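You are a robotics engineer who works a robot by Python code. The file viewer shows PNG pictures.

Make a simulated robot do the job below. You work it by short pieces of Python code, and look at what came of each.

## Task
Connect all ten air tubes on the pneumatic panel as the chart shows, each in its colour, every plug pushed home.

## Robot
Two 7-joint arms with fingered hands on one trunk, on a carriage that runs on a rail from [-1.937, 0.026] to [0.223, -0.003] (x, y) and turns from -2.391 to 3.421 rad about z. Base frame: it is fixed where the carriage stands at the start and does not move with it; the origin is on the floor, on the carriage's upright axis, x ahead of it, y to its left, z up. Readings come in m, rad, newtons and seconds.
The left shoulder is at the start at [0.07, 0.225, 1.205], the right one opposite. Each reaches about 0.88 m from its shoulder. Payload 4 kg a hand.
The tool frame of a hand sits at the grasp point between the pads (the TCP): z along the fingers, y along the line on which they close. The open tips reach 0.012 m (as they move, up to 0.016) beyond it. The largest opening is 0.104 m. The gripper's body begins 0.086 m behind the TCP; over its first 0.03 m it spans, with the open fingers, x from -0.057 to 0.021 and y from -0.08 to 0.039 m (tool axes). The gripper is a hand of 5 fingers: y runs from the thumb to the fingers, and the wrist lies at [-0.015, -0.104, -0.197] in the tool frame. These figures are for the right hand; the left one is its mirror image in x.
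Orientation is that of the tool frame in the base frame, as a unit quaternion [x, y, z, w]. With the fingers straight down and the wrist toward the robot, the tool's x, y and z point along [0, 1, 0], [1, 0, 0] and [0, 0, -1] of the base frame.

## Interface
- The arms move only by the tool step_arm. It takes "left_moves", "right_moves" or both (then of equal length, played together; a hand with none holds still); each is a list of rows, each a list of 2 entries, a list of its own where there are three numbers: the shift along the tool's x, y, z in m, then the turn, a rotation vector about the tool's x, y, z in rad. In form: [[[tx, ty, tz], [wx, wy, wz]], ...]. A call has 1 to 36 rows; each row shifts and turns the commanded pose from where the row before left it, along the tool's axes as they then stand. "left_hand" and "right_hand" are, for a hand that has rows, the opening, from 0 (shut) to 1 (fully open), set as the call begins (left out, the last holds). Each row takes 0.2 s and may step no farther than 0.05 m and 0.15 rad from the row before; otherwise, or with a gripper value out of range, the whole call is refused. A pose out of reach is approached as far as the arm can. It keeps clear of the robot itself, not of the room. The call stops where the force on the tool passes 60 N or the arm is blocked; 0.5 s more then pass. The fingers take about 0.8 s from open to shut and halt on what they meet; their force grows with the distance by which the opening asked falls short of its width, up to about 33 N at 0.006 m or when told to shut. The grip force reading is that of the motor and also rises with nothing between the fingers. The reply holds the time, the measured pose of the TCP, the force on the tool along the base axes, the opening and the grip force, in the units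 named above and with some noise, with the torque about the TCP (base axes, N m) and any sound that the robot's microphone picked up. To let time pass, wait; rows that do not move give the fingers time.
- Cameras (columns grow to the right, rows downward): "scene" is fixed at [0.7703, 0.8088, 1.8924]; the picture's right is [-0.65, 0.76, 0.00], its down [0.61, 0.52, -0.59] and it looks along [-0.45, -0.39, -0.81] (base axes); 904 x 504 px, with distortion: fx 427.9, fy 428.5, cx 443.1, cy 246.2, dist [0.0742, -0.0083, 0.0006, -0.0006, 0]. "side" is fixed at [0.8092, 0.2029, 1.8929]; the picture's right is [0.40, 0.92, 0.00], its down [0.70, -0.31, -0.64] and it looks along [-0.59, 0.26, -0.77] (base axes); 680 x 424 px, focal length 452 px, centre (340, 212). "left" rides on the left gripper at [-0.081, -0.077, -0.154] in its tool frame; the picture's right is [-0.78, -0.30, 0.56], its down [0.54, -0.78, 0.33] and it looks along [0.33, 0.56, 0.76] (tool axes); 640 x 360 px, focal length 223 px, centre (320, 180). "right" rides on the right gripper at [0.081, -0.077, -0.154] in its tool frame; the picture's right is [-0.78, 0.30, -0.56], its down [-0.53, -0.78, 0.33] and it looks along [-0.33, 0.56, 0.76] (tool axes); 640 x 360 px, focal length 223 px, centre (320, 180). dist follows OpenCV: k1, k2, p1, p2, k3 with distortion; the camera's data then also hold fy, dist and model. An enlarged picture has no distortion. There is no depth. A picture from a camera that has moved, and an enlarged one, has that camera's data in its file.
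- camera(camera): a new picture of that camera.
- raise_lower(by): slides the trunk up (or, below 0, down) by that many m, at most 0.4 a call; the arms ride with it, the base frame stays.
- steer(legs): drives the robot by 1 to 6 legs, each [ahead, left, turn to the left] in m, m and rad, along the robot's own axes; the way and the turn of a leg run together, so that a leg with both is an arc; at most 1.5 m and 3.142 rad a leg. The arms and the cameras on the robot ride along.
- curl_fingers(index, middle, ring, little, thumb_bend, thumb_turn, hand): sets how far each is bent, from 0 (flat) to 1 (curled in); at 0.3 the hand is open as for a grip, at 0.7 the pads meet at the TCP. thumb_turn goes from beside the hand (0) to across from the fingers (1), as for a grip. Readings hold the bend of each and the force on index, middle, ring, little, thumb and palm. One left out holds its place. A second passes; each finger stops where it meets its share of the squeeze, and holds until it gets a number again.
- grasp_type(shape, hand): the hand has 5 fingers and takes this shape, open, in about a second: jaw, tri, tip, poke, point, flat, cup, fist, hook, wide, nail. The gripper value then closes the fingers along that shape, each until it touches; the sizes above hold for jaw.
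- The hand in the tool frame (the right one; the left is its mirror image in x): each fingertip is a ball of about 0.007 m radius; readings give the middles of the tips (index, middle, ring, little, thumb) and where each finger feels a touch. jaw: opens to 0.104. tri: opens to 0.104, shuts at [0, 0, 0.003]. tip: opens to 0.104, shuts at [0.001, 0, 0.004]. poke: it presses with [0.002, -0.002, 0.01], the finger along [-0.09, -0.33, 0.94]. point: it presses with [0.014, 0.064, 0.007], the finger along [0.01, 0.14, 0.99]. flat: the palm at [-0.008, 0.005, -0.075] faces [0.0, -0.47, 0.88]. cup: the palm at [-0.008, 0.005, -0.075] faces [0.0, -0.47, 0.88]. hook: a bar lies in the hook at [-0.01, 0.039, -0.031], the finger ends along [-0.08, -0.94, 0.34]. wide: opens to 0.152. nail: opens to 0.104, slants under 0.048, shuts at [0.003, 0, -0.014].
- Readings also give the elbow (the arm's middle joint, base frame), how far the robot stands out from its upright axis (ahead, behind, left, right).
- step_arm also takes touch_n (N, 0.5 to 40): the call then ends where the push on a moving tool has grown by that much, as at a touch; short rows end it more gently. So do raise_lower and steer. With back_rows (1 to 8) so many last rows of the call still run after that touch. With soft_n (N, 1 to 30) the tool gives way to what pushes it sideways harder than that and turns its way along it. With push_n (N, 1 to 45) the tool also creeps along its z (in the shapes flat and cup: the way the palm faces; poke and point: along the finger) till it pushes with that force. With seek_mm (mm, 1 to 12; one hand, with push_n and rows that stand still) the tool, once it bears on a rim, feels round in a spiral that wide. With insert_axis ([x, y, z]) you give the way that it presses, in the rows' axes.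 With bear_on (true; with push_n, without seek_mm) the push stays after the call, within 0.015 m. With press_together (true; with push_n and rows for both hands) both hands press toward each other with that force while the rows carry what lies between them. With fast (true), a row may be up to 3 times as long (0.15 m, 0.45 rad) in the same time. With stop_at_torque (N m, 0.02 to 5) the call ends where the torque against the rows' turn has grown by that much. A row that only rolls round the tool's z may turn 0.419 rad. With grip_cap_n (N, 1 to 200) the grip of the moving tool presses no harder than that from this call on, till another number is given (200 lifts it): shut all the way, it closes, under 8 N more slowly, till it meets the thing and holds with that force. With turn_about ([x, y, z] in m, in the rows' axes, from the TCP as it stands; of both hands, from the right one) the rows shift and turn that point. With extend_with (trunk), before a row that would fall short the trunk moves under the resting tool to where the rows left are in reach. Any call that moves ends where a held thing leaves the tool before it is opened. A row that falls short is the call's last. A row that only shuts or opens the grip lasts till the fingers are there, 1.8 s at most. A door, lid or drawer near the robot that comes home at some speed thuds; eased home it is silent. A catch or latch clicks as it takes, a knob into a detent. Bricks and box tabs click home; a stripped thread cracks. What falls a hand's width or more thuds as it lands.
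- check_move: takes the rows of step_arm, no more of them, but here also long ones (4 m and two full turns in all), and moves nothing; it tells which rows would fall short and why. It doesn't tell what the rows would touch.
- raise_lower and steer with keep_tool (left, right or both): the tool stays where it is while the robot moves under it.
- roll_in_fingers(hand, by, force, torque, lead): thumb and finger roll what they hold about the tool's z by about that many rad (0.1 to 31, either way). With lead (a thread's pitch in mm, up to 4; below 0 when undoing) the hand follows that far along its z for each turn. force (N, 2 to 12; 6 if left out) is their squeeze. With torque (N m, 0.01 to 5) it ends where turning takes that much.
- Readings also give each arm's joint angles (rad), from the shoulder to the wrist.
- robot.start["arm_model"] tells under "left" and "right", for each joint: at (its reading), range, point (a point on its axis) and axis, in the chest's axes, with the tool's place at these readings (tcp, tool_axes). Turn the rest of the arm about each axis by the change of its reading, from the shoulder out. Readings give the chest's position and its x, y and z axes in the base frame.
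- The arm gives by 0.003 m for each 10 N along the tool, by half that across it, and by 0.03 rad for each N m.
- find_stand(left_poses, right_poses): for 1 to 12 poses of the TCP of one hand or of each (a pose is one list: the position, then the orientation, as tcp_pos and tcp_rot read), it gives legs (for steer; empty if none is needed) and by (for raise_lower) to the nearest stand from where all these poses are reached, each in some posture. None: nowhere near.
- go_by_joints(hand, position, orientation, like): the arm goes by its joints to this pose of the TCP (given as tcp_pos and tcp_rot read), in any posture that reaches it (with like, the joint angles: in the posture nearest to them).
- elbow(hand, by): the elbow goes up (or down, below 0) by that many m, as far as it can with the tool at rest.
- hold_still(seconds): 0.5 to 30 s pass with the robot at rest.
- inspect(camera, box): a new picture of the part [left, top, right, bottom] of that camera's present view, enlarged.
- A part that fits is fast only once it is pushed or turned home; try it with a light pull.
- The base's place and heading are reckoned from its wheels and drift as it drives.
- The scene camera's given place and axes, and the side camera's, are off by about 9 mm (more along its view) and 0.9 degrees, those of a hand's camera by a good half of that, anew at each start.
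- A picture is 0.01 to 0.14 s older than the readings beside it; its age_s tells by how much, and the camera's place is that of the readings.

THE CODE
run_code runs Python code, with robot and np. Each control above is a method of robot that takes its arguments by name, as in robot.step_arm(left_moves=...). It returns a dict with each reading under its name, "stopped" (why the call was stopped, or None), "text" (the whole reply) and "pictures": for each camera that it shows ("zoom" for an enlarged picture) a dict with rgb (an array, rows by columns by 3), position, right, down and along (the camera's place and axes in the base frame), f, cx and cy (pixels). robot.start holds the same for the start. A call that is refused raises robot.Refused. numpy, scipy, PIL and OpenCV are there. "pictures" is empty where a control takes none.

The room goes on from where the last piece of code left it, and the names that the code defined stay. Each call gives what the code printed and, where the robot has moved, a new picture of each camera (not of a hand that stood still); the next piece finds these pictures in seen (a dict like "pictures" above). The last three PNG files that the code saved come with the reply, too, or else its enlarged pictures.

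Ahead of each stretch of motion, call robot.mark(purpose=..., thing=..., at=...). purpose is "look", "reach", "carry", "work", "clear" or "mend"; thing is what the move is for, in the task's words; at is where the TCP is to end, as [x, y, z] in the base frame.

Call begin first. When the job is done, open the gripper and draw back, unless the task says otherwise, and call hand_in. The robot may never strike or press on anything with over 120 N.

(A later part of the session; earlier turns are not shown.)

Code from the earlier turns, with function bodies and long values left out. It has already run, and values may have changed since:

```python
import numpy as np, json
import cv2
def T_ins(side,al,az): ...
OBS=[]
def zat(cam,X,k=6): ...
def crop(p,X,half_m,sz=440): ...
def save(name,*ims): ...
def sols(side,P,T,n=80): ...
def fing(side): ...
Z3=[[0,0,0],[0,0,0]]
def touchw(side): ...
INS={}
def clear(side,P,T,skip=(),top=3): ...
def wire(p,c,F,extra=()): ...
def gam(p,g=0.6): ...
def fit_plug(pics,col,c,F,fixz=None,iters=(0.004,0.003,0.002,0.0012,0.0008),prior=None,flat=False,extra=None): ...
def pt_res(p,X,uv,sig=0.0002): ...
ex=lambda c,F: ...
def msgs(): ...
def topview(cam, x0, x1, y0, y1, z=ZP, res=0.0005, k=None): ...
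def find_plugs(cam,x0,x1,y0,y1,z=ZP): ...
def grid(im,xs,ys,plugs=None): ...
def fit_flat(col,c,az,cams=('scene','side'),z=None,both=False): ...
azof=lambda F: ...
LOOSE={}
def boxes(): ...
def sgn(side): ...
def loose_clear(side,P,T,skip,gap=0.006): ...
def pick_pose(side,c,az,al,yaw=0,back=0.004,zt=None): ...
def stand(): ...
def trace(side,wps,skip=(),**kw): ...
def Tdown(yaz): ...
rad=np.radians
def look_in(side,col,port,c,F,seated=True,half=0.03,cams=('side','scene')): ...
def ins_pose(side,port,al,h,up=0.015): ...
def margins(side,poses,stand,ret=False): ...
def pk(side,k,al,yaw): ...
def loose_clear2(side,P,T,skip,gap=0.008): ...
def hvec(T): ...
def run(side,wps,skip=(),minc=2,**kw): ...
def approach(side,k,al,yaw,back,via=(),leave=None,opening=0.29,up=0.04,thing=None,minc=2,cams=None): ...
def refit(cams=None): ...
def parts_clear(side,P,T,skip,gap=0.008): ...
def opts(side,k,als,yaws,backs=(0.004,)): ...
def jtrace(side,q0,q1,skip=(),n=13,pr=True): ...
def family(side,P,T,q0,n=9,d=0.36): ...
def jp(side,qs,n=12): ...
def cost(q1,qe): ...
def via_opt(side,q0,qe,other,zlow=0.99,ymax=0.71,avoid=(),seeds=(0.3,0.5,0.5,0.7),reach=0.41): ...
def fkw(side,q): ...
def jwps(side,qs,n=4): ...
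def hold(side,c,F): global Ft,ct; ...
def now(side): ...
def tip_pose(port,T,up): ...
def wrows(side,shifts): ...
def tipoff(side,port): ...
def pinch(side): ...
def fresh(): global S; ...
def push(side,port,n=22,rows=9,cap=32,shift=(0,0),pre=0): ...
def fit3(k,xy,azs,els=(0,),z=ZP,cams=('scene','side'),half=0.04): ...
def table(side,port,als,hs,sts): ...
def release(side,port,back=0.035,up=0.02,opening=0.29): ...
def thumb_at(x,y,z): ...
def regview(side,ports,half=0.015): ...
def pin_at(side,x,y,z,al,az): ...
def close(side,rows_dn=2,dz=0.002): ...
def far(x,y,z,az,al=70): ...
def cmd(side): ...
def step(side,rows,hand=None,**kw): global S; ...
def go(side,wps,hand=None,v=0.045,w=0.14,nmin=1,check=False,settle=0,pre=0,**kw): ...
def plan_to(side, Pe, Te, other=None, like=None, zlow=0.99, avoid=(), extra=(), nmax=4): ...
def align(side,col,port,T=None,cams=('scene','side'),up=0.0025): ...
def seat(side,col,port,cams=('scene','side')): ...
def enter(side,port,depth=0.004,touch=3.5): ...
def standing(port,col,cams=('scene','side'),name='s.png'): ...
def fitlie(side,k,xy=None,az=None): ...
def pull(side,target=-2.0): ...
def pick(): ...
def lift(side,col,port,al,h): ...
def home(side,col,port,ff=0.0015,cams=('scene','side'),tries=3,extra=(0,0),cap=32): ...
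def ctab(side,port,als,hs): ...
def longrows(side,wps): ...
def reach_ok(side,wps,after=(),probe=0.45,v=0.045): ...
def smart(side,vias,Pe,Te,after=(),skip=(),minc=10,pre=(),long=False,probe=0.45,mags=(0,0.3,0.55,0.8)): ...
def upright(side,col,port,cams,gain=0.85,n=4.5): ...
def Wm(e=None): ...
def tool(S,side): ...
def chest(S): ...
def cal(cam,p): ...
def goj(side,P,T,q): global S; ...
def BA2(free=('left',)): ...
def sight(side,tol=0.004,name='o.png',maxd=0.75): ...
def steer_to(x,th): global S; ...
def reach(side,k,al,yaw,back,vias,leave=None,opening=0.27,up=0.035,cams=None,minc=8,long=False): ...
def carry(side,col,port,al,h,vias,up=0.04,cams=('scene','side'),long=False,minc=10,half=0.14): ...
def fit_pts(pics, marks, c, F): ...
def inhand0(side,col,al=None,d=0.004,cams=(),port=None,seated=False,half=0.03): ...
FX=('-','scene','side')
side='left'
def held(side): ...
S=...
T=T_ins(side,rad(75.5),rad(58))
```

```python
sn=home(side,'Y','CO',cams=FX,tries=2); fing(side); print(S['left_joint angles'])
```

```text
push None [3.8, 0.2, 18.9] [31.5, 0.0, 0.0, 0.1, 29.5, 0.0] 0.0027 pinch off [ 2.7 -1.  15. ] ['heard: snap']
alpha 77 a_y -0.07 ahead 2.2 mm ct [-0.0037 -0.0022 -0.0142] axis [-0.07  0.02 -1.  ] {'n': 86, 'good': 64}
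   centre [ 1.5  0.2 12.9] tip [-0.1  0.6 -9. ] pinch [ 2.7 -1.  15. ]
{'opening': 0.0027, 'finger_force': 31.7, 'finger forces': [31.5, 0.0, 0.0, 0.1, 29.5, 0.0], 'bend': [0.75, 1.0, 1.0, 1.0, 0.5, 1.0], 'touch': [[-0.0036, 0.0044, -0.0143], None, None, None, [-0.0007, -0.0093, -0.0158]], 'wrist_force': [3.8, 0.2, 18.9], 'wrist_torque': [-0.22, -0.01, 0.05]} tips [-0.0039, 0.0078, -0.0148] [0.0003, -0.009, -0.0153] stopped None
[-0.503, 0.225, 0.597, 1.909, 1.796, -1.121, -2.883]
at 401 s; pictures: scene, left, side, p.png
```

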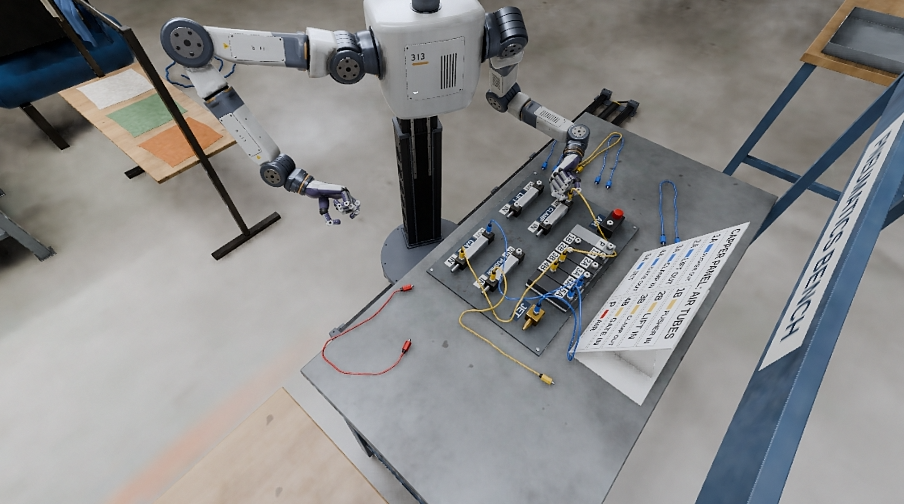

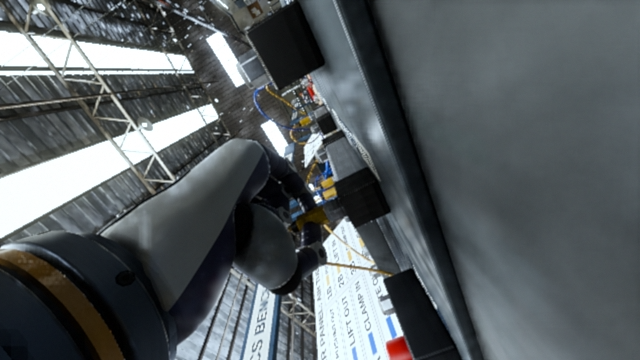

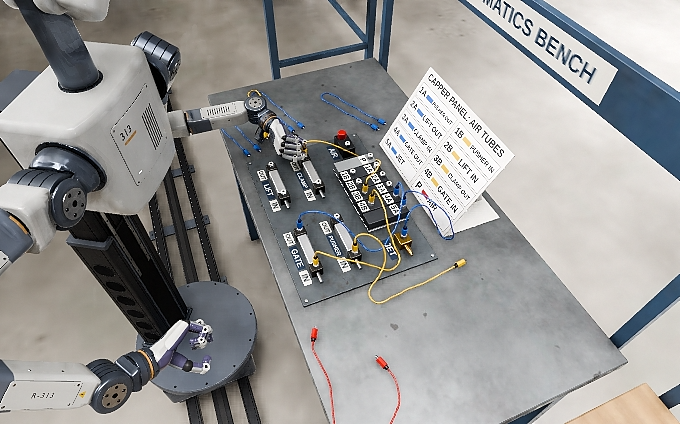

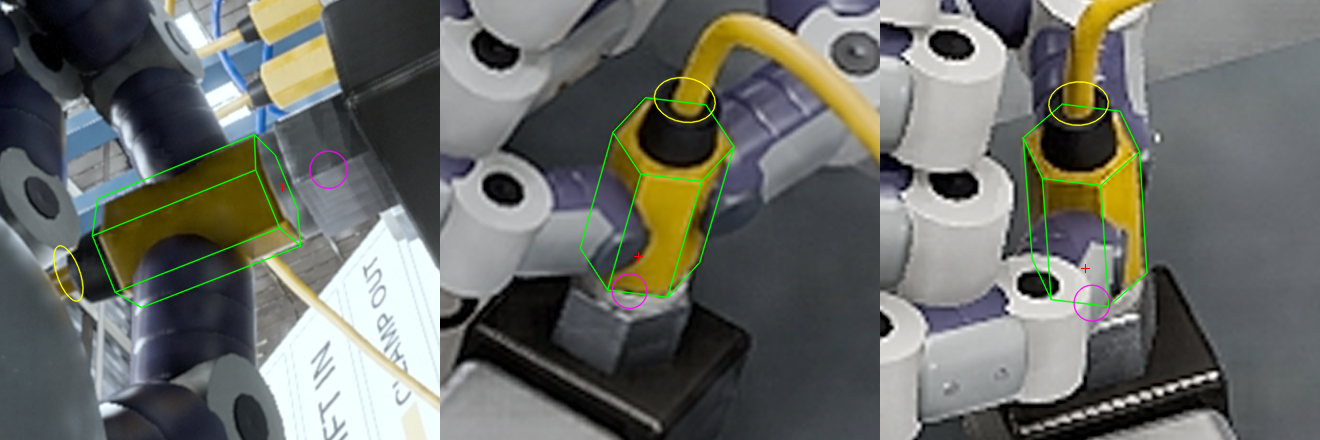

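```python
pull(side); c,F=inhand0(side,'Y',cams=FX,port='CO',seated=True); INS['CO']='Y'; LOOSE.pop('Y4a',None)
np.set_printoptions(linewidth=200)
def show(side,name,P,T):
    print(name)
    for q,e in sols(side,P,T): print('    ',np.round(q,2),np.round(e,2))
show(side,'pick Y3a',*pk(side,'Y3a',80,0)); show(side,'pick Y3a 62',*pk(side,'Y3a',62,0))
show(side,'2B',*ins_pose(side,'B2',62,35)); show(side,'LI',*ins_pose(side,'LI',74,100))
```

```text
pull [ 3.8  0.2 18.9] [3.3 0.3 4.4] [2.4, -1.2, -2.7] k 1841 pinch rose 0.5
alpha 77 a_y -0.03 ahead 2.3 mm ct [-0.0052 -0.0015 -0.0134] axis [-0.04 -0.01 -1.  ] {'n': 95, 'good': 69}
   centre [ 1.4  0.6 13.1] tip [ 0.5  0.4 -8.9] pinch [ 0.7  0.1 15.4]
pick Y3a
     [ 0.63  1.82 -1.97  2.11 -0.85 -0.58  2.74] [-0.56  0.32  1.35]
     [ 2.54  1.28  2.17  2.11  2.22  0.84 -0.09] [-0.5   0.41  1.36]
     [ 1.49  2.1  -2.52  2.11 -0.3  -0.33  1.89] [-0.59  0.21  1.29]
     [-0.17  1.81 -1.32  2.11  2.23  0.74 -0.2 ] [-0.53  0.38  1.36]
pick Y3a 62
     [ 0.05  1.76 -1.57  1.93  1.64  0.74  0.48] [-0.54  0.36  1.34]
     [2.53 1.35 2.11 1.93 1.72 0.88 0.5 ] [-0.51  0.4   1.34]
     [ 1.26  0.59  2.48  1.93 -0.83 -1.79 -2.22] [-0.28  0.51  1.2 ]
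     [ 2.5   1.34  2.13  1.93 -1.42 -0.89 -2.64] [-0.51  0.4   1.34]
     [-0.19  1.76 -1.38  1.93 -1.48 -0.79 -2.66] [-0.53  0.37  1.34]
     [ 1.83  2.4  -2.54  1.93  1.93 -0.28 -0.38] [-0.58  0.11  1.22]
2B
     [ 1.57  0.98 -2.44  1.49 -2.51 -0.69  2.52] [-0.38  0.5   1.28]
     [ 0.6   1.06 -1.    1.49 -0.61  0.68  0.23] [-0.44  0.43  1.15]
     [ 1.57 -0.05  2.45  1.49  2.08  1.76 -0.86] [-0.07  0.47  1.28]
     [ 1.55 -0.07  2.41  1.49 -1.03 -1.79  2.3 ] [-0.06  0.46  1.28]
     [ 0.23  0.75 -0.27  1.49 -1.24  1.    0.55] [-0.4   0.37  1.06]
LI
     [-0.81 -0.19 -0.15  2.25 -0.82 -0.13 -0.8 ] [-0.32 -0.04  1.05]
     [ 0.16  0.85 -1.43  2.25  2.05  1.48 -2.84] [-0.43  0.35  1.06]
at 403 s; pictures: scene, side, p.png
```

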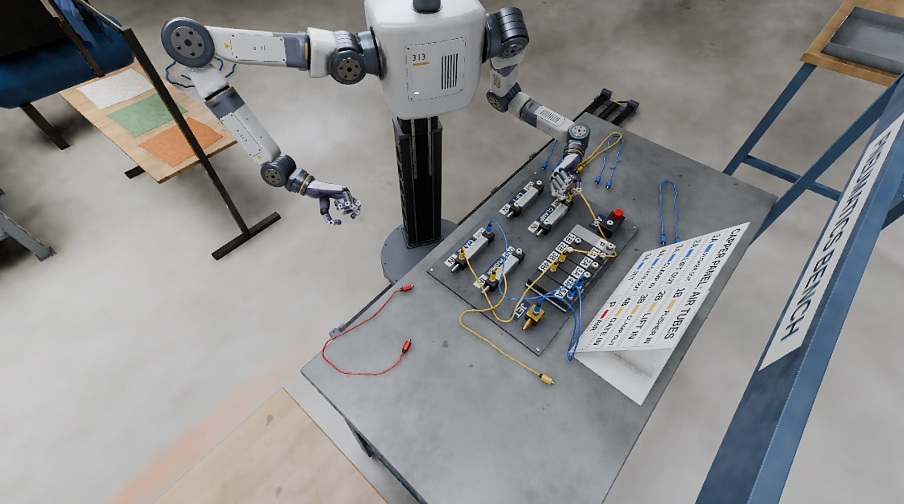

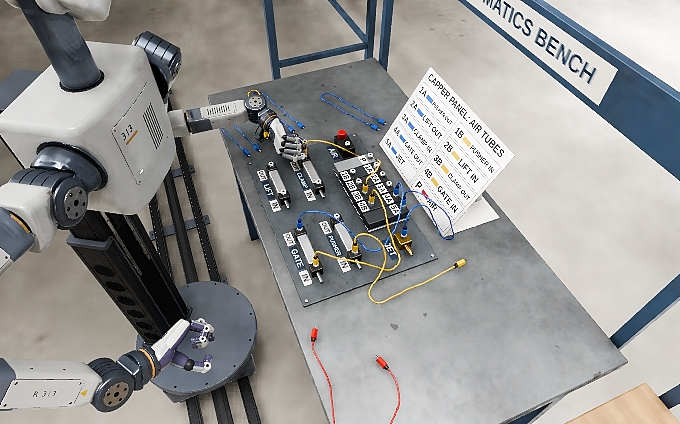

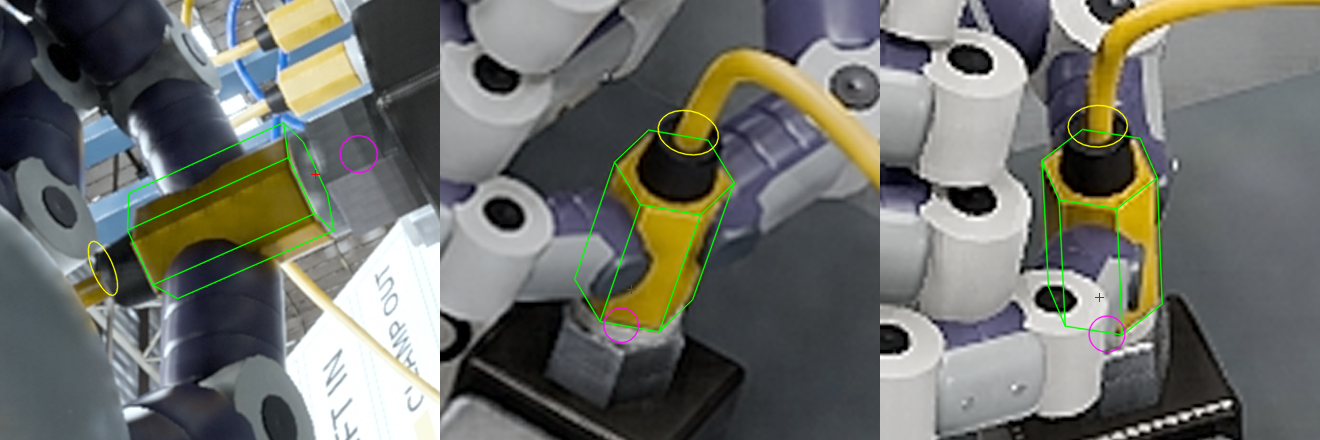

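```python
X=np.array([-0.56,0.52,0.865]); save('t.png',*[gam(crop(zat(k,X,4),X,0.14,800),0.85) for k in('scene','side')])
def plough_poses(side,k,al,yaw,lat,z=0.871,s0=0.035,s1=-0.004):
    c,F=LOOSE[k]; az=azof(F); a=np.array([np.cos(rad(az)),np.sin(rad(az)),0]); n=np.array([-a[1],a[0],0])
    return [pin_at(side,*(c+a*s+n*lat)[:2],z,al,az+yaw) for s in (s0,s1)]
for k,yaw,lat in (('Y3a',22,-0.002),('Y3b',-22,0.002)):
    for al in (72,78,84):
        ps=plough_poses(side,k,al,yaw,lat); print(k,al,[(parts_clear(side,*p,[k],gap=0.007),clear(side,*p,top=2)) for p in ps])
```

```text
Y3a 72 [({'thumb/B3b': -6, 'ring/Y3b': -3, 'mid/Y3b': 2}, [(4, 'thumb', 'table'), (5, 'idx', 'table')]), ({'idx/Y3b': -10}, [(4, 'thumb', 'table'), (5, 'idx', 'table')])]
Y3a 78 [({'thumb/B3b': -6, 'ring/Y3b': 0}, [(4, 'thumb', 'table'), (5, 'idx', 'table')]), ({'idx/Y3b': -10}, [(4, 'thumb', 'table'), (5, 'idx', 'table')])]
Y3a 84 [({'thumb/B3b': -5, 'ring/Y3b': 3}, [(4, 'thumb', 'table'), (5, 'idx', 'table')]), ({'idx/Y3b': -10}, [(4, 'thumb', 'table'), (5, 'idx', 'table')])]
Y3b 72 [({'thumb/Y3a': -4}, [(4, 'thumb', 'table'), (5, 'idx', 'table')]), ({'thumb/Y3a': -8}, [(4, 'thumb', 'table'), (5, 'idx', 'table')])]
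Y3b 78 [({'thumb/Y3a': -4}, [(4, 'thumb', 'table'), (5, 'idx', 'table')]), ({'thumb/Y3a': -8}, [(4, 'thumb', 'table'), (5, 'idx', 'table')])]
Y3b 84 [({'thumb/Y3a': -4}, [(4, 'thumb', 'table'), (5, 'idx', 'table')]), ({'thumb/Y3a': -8}, [(4, 'thumb', 'table'), (5, 'idx', 'table')])]
at 403 s; pictures: t.png
```

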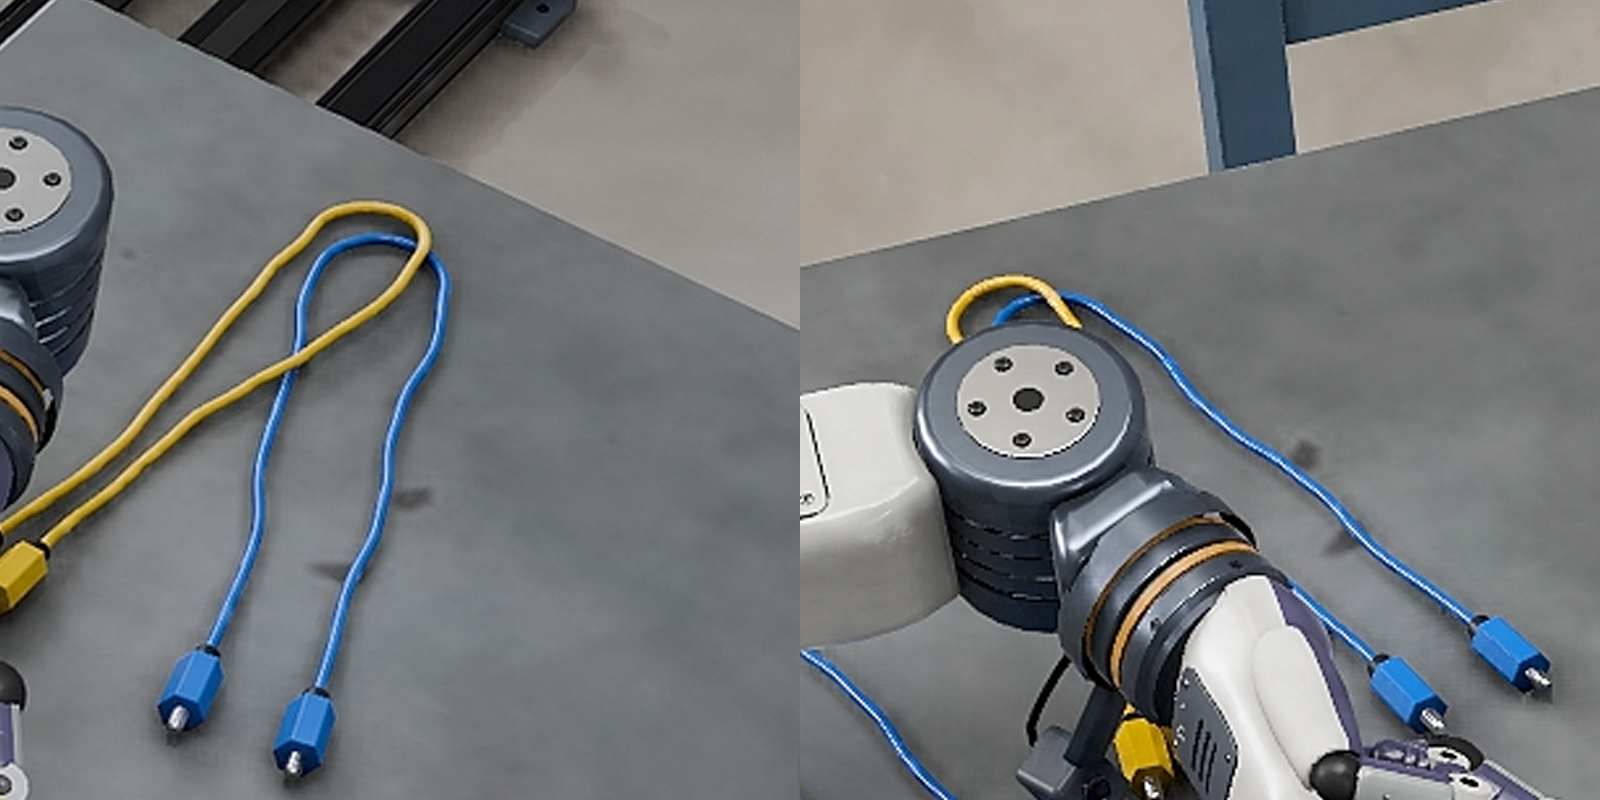

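```python
for al in (60,66):
    ps=plough_poses(side,'Y3b',al,-20,0.001,s0=0.043); print(al,[(parts_clear(side,*p,['Y3b'],gap=0.007),clear(side,*p,top=3)) for p in ps], clear(side,*pk(side,'Y3b',al,0),top=3),parts_clear(side,*pk(side,'Y3b',al,0),['Y3b','Y3a']))
ps=plough_poses(side,'Y3b',62,-20,0.001,s0=0.043); P,T=tool(S,side); pre=[(P-hvec(T)*0.03+[0,0,0.025],T)]
w=smart(side,[((-0.24,0.48,1.02),0.25),((-0.31,0.46,1.0),0.8)],ps[0][0]+[0,0,0.035],ps[0][1],after=ps+[pk(side,'Y3b',62,0)],skip=('CO*',),pre=pre,minc=8,probe=0.3)
```

```text
60 [({'thumb/Y3a': 2}, [(4, 'ring', 'table'), (4, 'thumb', 'table'), (5, 'idx', 'table')]), ({'thumb/Y3a': -7}, [(4, 'ring', 'table'), (4, 'thumb', 'table'), (5, 'idx', 'table')])] [(1, 'ring', 'table'), (1, 'thumb', 'table'), (2, 'idx', 'table')] {}
66 [({'thumb/Y3a': 2}, [(4, 'thumb', 'table'), (5, 'idx', 'table'), (8, 'ring', 'table')]), ({'thumb/Y3a': -7}, [(4, 'thumb', 'table'), (5, 'idx', 'table'), (8, 'ring', 'table')])] [(1, 'thumb', 'table'), (2, 'idx', 'table'), (5, 'ring', 'table')] {}
path: turn 2.34 bulge 0.00 at 0, clearance 24
at 403 s; pictures: scene, side
```

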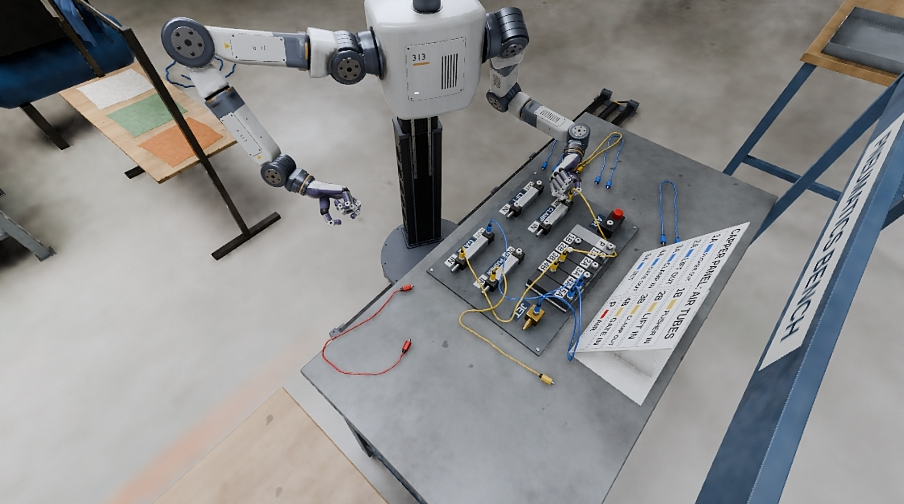

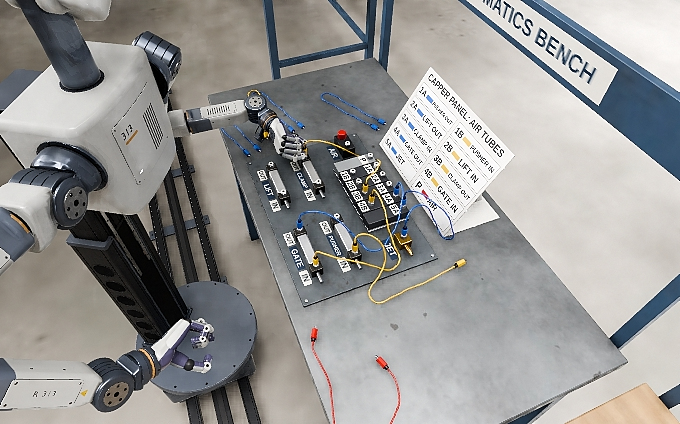

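```python
robot.mark(purpose='clear',thing='plug in port CLAMP OUT',at=pre[0][0].round(3).tolist()); step(side,[Z3]*2,hand=0.24)
robot.mark(purpose='reach',thing='yellow air tube plug',at=pk(side,'Y3b',62,0)[0].round(3).tolist())
go(side,w,hand=0.24,settle=1); print(S['left_elbow'])
n0=len(OBS); sight(side,name=None,maxd=0.45)
if len(OBS)-n0>=3: BA2()
ims=[]
for k in ('Y3a','Y3b'):
    c,F=LOOSE[k]; ims+=fit3(k,c,[azof(F)],cams=('left',))
ims+=standing('CO','Y',name=None); save('t.png',*[cv2.resize(i,(400,400)) for i in ims])
```

```text
go 20 rows; stopped None err mm [-2.7  0.1 -1.5] deg [-0.2  0.  -0. ] F [0.1, -0.4, 0.0] open 0.0259 q [-0.8   0.4   0.84  1.98  1.44 -1.09 -0.28] []
[-0.4873, 0.0803, 1.0698]
left [ 0.0009 -0.001  -0.0035 -0.0026  0.0009 -0.0025] sd [0.0005 0.0006 0.0008 0.0011 0.0012 0.0014] W {2: array([-0.002 , -0.0004,  0.0002, -0.0022])} sd [0.0011 0.0007 0.0009 0.0018] rms 0.19
Y3a [-0.3841  0.4451  0.865 ] az 353 el 0 {'n': 0, 'good': 0}
Y3b [-0.388   0.4625  0.865 ] az 359 el 0 {'n': 0, 'good': 0}
CO centre [ 0.6  0.7 12.4] [-0.01 -0.04 -1.  ] {'n': 128, 'good': 85}
at 409 s; pictures: scene, left, side, t.png
```

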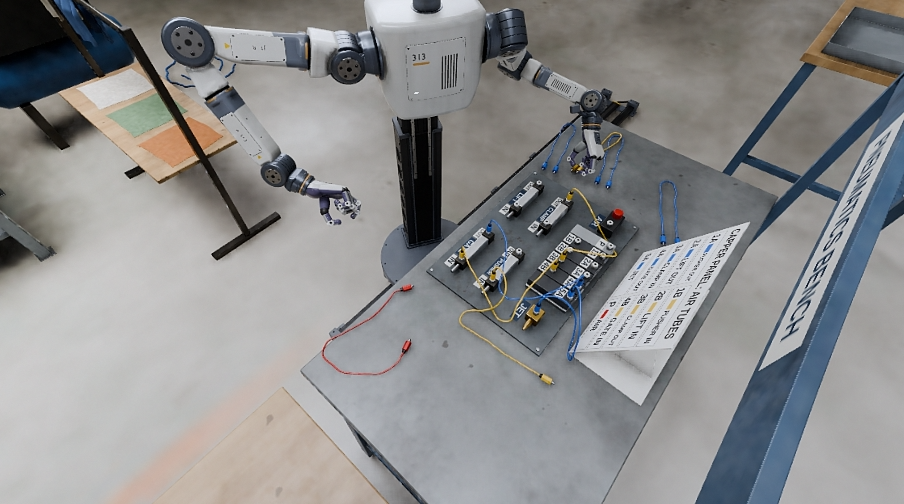

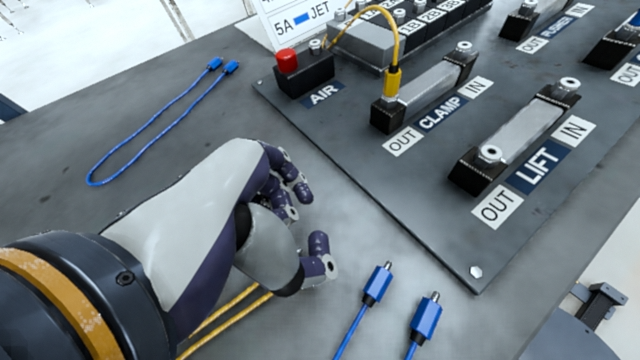

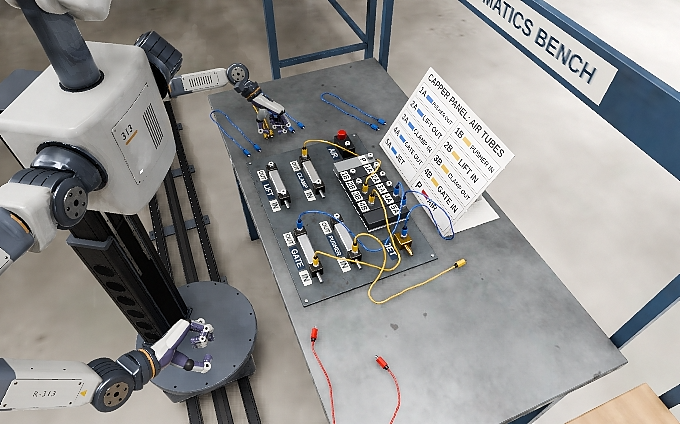

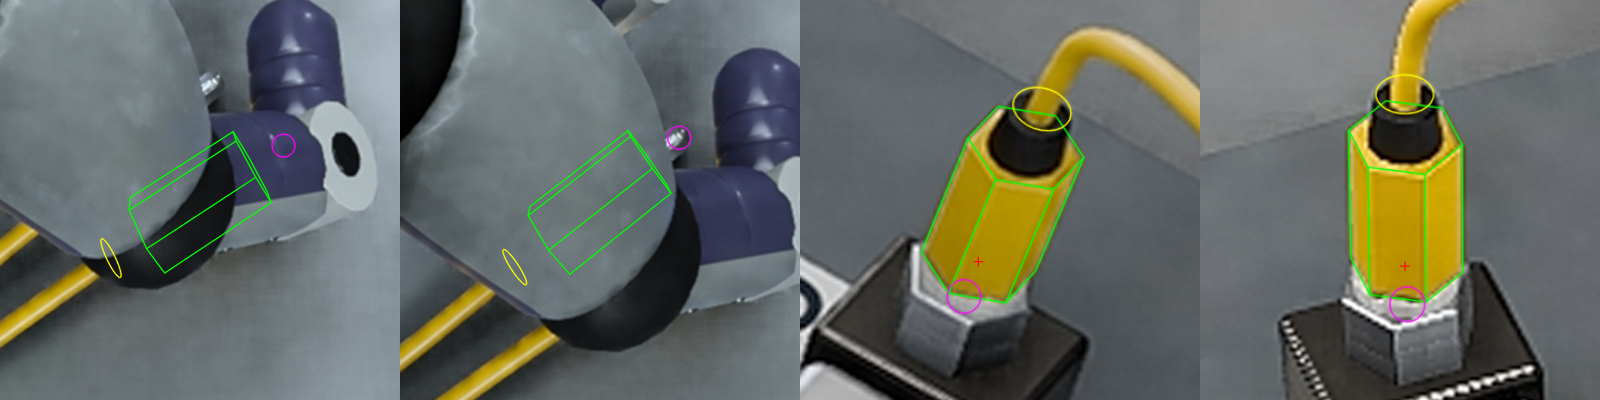

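```python
ps=plough_poses(side,'Y3b',62,-20,0.001,s0=0.043)
go(side,[(ps[0][0]+[0,0,0.008],ps[0][1]),ps[0]],v=0.015)
go(side,[ps[1]],v=0.008,settle=1,touch_n=6); touchw(side)
fitlie(side,'Y3b')
c=LOOSE['Y3b'][0]; save('t.png',*[gam(crop(zat(k,c,5 if k!='left' else 2.5),c,0.06,500),0.85) for k in('left','scene','side')])
```

```text
go 4 rows; stopped None err mm [ 1.2 -0.4  2.1] deg [-0.1  0.1 -0. ] F [0.7, -0.4, 0.7] open 0.0259 q [-0.76  0.38  0.78  1.91  1.41 -1.04 -0.35] []
go 8 rows; stopped None err mm [ 0.6 -0.2  0.8] deg [ 0.2 -0.1  0.1] F [0.4, 0.3, 0.1] open 0.0259 q [-0.78  0.4   0.86  1.8   1.53 -1.09 -0.48] []
P [-0.387   0.4621  0.858 ] tips [-0.3845  0.4828  0.8709 -0.3994  0.4445  0.8723] touch []
Y3b [-0.3895  0.4625  0.8665] az 357 ahead of pinch 2.4 lateral -1.0 {'n': 67, 'good': 54}
at 413 s; pictures: scene, left, side, p.png, t.png
```

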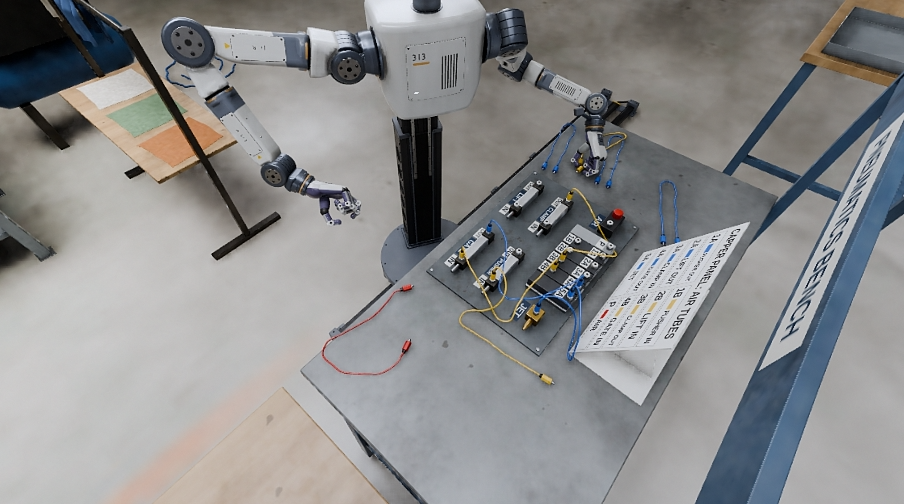

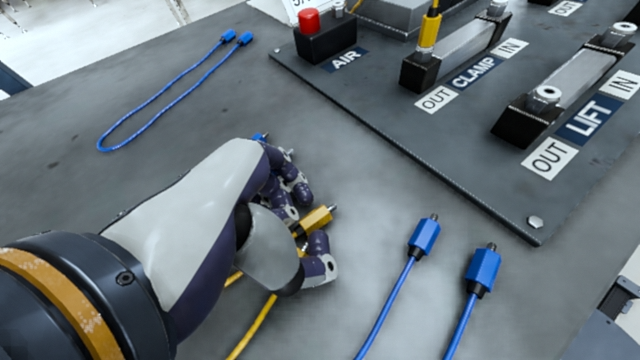

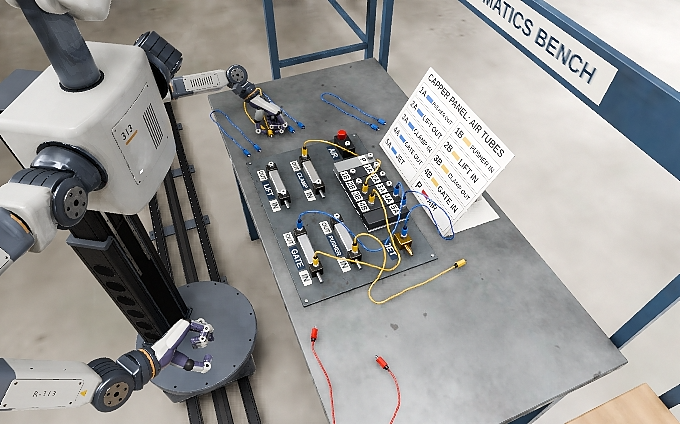

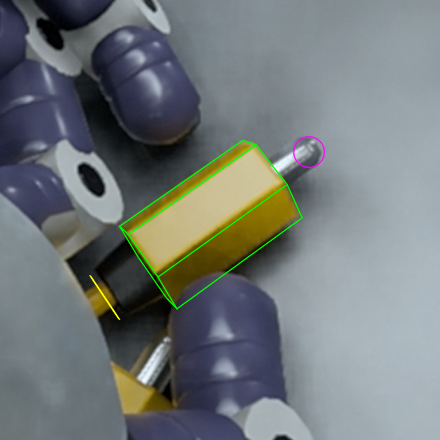

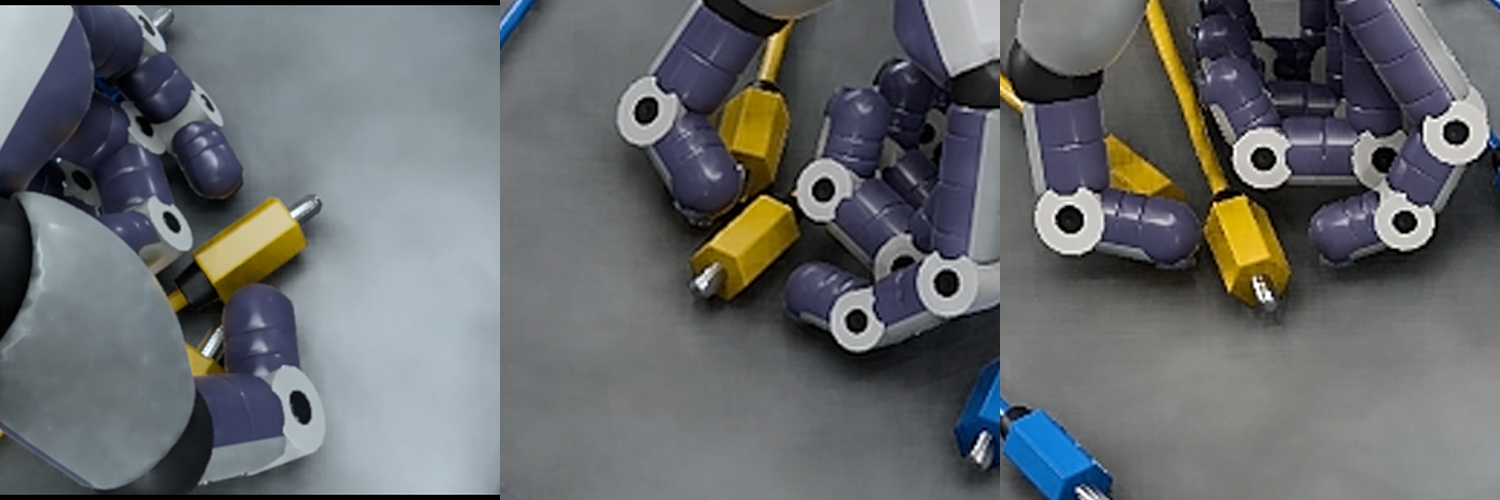

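```python
c,F=LOOSE['Y3b']; Pp,Tp=pick_pose(side,c,rad(azof(F)),rad(62),rad(-3),0.004,zt=0.871)
go(side,[(Pp,Tp)],v=0.01); close(side,rows_dn=2,dz=0.0015); print(held(side))
if held(side):
    print(lift(side,'Y','B2',66,35)); c,F=inhand0(side,'Y',al=66)
ctab(side,'B2',(62,66,70),(15,20,25,30,35,40,45,50))
```

```text
go 3 rows; stopped None err mm [0.9 0.8 1.1] deg [ 0.3 -0.2  0.1] F [-0.2, 0.5, 0.7] open 0.0259 q [-0.8   0.28  0.87  1.9   1.37 -0.96 -0.24] []
P [-0.3898  0.4636  0.8536] tips [-0.3915  0.484   0.8672 -0.3965  0.4424  0.8695] touch [[-0.3936, 0.4871, 0.8596], [-0.4094, 0.4664, 0.8701], None, None, [-0.3972, 0.4409, 0.8599]]
[-1.0, -0.8, 4.9]
{'opening': 0.0103, 'finger_force': 4.8, 'finger forces': [5.8, 0.1, 0.1, 0.0, 6.5, 0.0], 'bend': [0.74, 0.99, 1.0, 1.0, 0.5, 1.0], 'touch': [[-0.0027, 0.0075, -0.012], None, None, None, [-0.0026, -0.0087, -0.0127]], 'wrist_force': [-0.9, -0.1, 3.1], 'wrist_torque': [0.02, 0.03, 0.02]} tips [-0.004, 0.0108, -0.0142] [-0.0028, -0.0129, -0.0149] stopped None
P [-0.3883  0.4624  0.8545] tips [-0.3904  0.4734  0.869  -0.3941  0.45    0.8689] touch [[-0.3908, 0.4701, 0.8664], None, None, None, [-0.3929, 0.4541, 0.8669]]
True
{'opening': 0.0085, 'finger_force': 6.8, 'finger forces': [10.1, 0.0, 0.1, 0.0, 9.3, 0.0], 'bend': [0.75, 1.0, 1.0, 1.0, 0.5, 1.0], 'touch': [[-0.0046, 0.0062, -0.011], None, None, None, [-0.0031, -0.009, -0.012]], 'wrist_force': [0.2, -0.1, -0.2], 'wrist_torque': [0.04, -0.02, 0.0]} tips [-0.0053, 0.0099, -0.0131] [-0.0014, -0.0144, -0.016] stopped None
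True
alpha 65 a_y -0.06 ahead 4.3 mm ct [-0.0063 -0.0031 -0.0107] axis [ 0.98 -0.16  0.06] {'n': 61, 'good': 48}
left B2 62 15:-8c/BUT 20:-9c/BUT 25:2c/BUT 30:17 35:18 40:16 45:13 50:2c/CO*
left B2 66 15:-10c/BUT 20:-12c/BUT 25:0c/BUT 30:14 35:16 40:16 45:13 50:2c/CO*
left B2 70 15:-16c/air 20:-16c/air 25:-7c/air 30:9 35:14 40:14 45:12 50:-2c/cyl
at 418 s; pictures: scene, left, side, p.png
```

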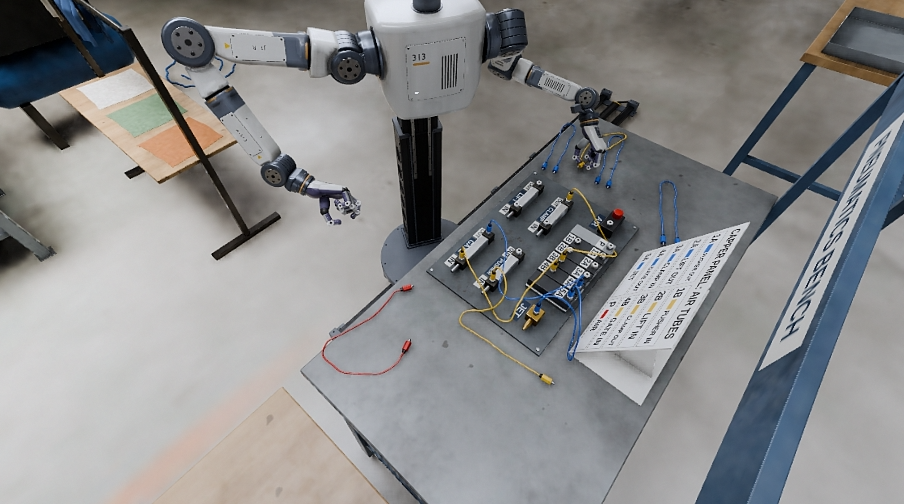

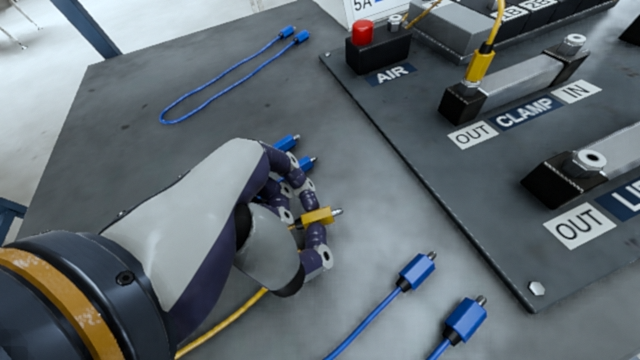

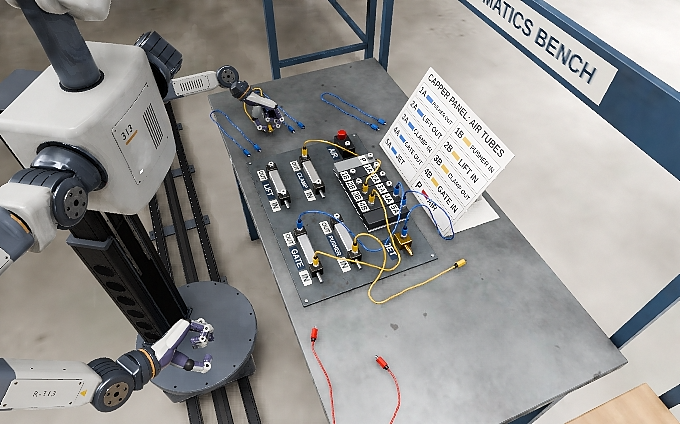

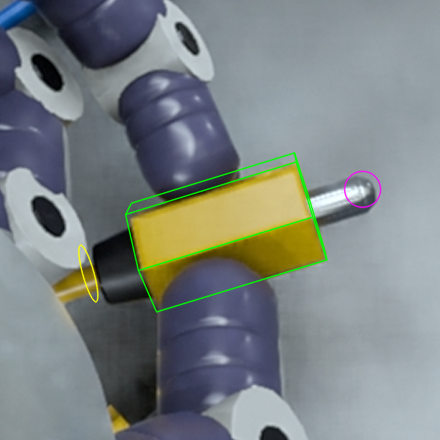

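```python
ok=carry(side,'Y','B2',67,38,[((-0.36,0.47,1.0),0.15),((-0.25,0.50,1.09),0.5),((-0.07,0.58,1.07),0.92),((-0.025,0.615,1.0),1.0)],cams=FX); print(ok)
```

```text
path: turn 2.63 bulge 0.00 at 0, clearance 18
go 24 rows; stopped None err mm [ 1.3 -0.7 -1.6] deg [-0.   0.2 -0.3] F [-0.1, -0.8, 0.8] open 0.0061 q [ 0.15  0.53  0.04  1.57  1.66 -1.16 -2.55] []
{'opening': 0.0061, 'finger_force': 10.5, 'finger forces': [11.3, 0.0, 0.0, 0.0, 10.9, 0.1], 'bend': [0.74, 1.0, 1.0, 1.0, 0.5, 1.0], 'touch': [[-0.0035, 0.0056, -0.0082], None, None, None, [-0.0022, -0.0078, -0.0107]], 'wrist_force': [-0.1, -0.8, 0.8], 'wrist_torque': [0.01, 0.0, -0.01]} tips [-0.0043, 0.0105, -0.0131] [-0.0037, -0.0138, -0.0152] stopped None
alpha 78 a_y 0.07 ahead 4.7 mm ct [-0.0073 -0.0016 -0.0068] axis [-0.1  -0.17 -0.98] {'n': 97, 'good': 68}
   centre [ 4.5  3.4 31.1] tip [ 2.2 -0.4  9.5] pinch [ 0.2  0.  37. ]
True
at 423 s; pictures: scene, left, side, t.png, p.png
```

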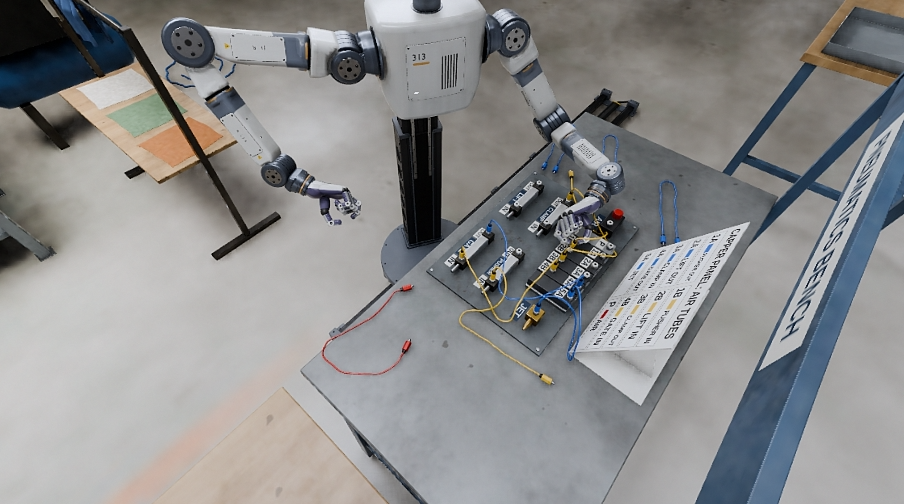

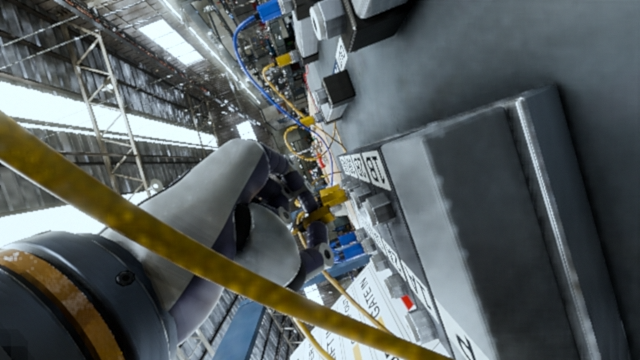

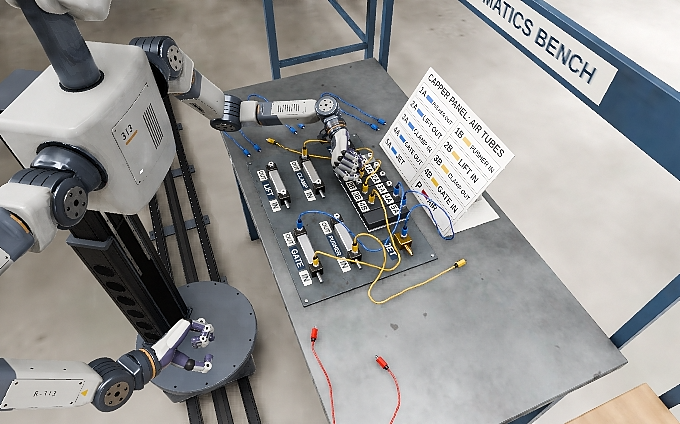

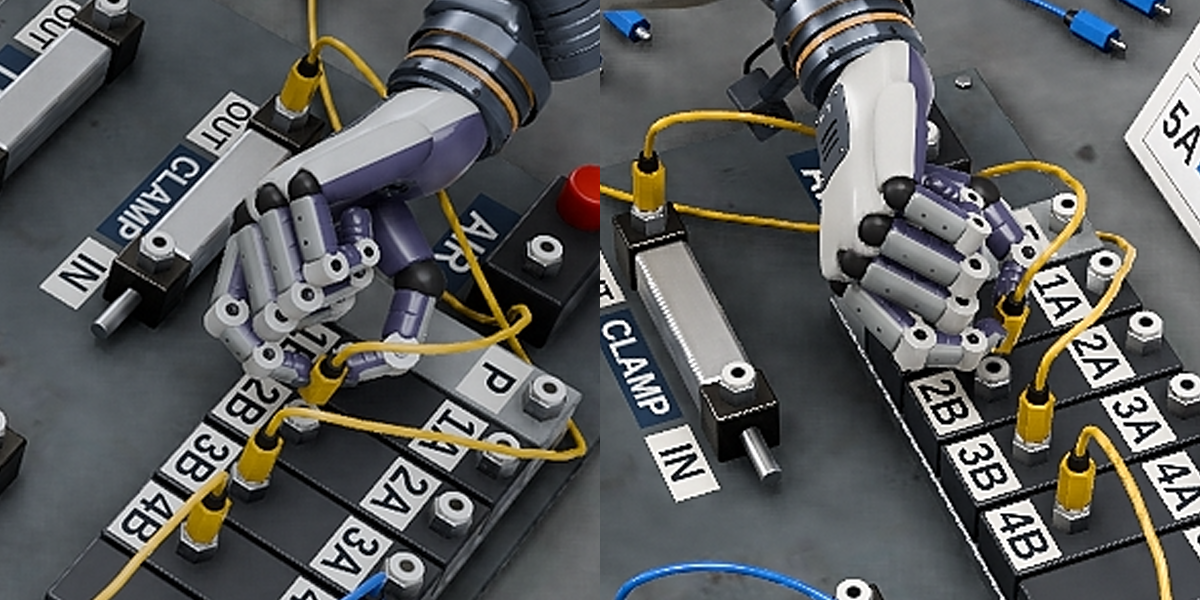

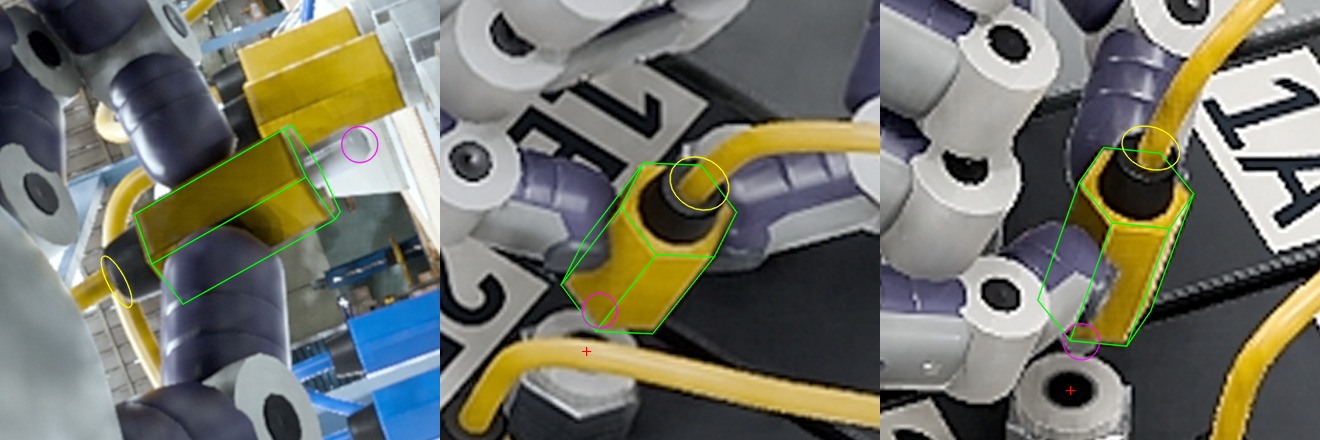

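```python
T=T_ins(side,rad(70),rad(38)); print(reach_ok(side,[tip_pose('B2',T,0.0025)],[ins_pose(side,'B2',70,38,0.004)],probe=0.1))
c,F=align(side,'Y','B2',T,cams=FX)
t=tipoff(side,'B2')
if np.hypot(*t[:2])<0.003 and t[2]>0: ok=seat(side,'Y','B2',cams=FX); fing(side)
```

```text
(True, 'every row is in reach')
go 3 rows; stopped None err mm [-0.4 -0.1 -2.5] deg [0.  0.3 0.2] F [0.6, 0.5, -0.3] open 0.006 q [ 0.12  0.51  0.06  1.55  1.69 -1.14 -2.64] []
alpha 77 a_y 0.07 ahead 3.3 mm ct [-0.0058 -0.0018 -0.007 ] axis [-0.06 -0.13 -0.99] {'n': 100, 'good': 56}
   centre [ 1.   3.3 23.3] tip [-0.4  0.5  1.5] pinch [-3.6 -0.6 27.4]
enter touch tip [ 0.9  0.8 -3.2] F [0.4, -0.4, -0.2] [20.1, 0.0, 0.0, 0.0, 18.4, 0.1]
alpha 73 a_y 0.14 ahead 3.2 mm ct [-0.0048 -0.0017 -0.0079] axis [ 0.04 -0.14 -0.99] {'n': 97, 'good': 54}
   centre [ 2.   3.2 19.8] tip [ 2.8  0.1 -2. ] pinch [-1.8  0.7 23.2]
None [2.3, 1.6, 4.0]
alpha 72 a_y 0.05 ahead 3.7 mm ct [-0.0047 -0.0021 -0.0067] axis [-0.   -0.06 -1.  ] {'n': 97, 'good': 66}
   centre [ 0.7  1.4 18.8] tip [ 0.7 -0.  -3.2] pinch [-3.6 -2.6 22.8]
{'opening': 0.0052, 'finger_force': 24.3, 'finger forces': [21.3, 0.0, 0.0, 0.0, 21.9, 0.0], 'bend': [0.74, 1.0, 1.0, 1.0, 0.5, 1.0], 'touch': [[-0.0037, 0.0056, -0.0087], None, None, None, [-0.0049, -0.0095, -0.0085]], 'wrist_force': [2.3, 1.6, 4.0], 'wrist_torque': [0.02, -0.04, 0.01]} tips [-0.0028, 0.0098, -0.0129] [-0.0031, -0.0131, -0.0143] stopped None
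at 427 s; pictures: scene, left, side, p.png
```

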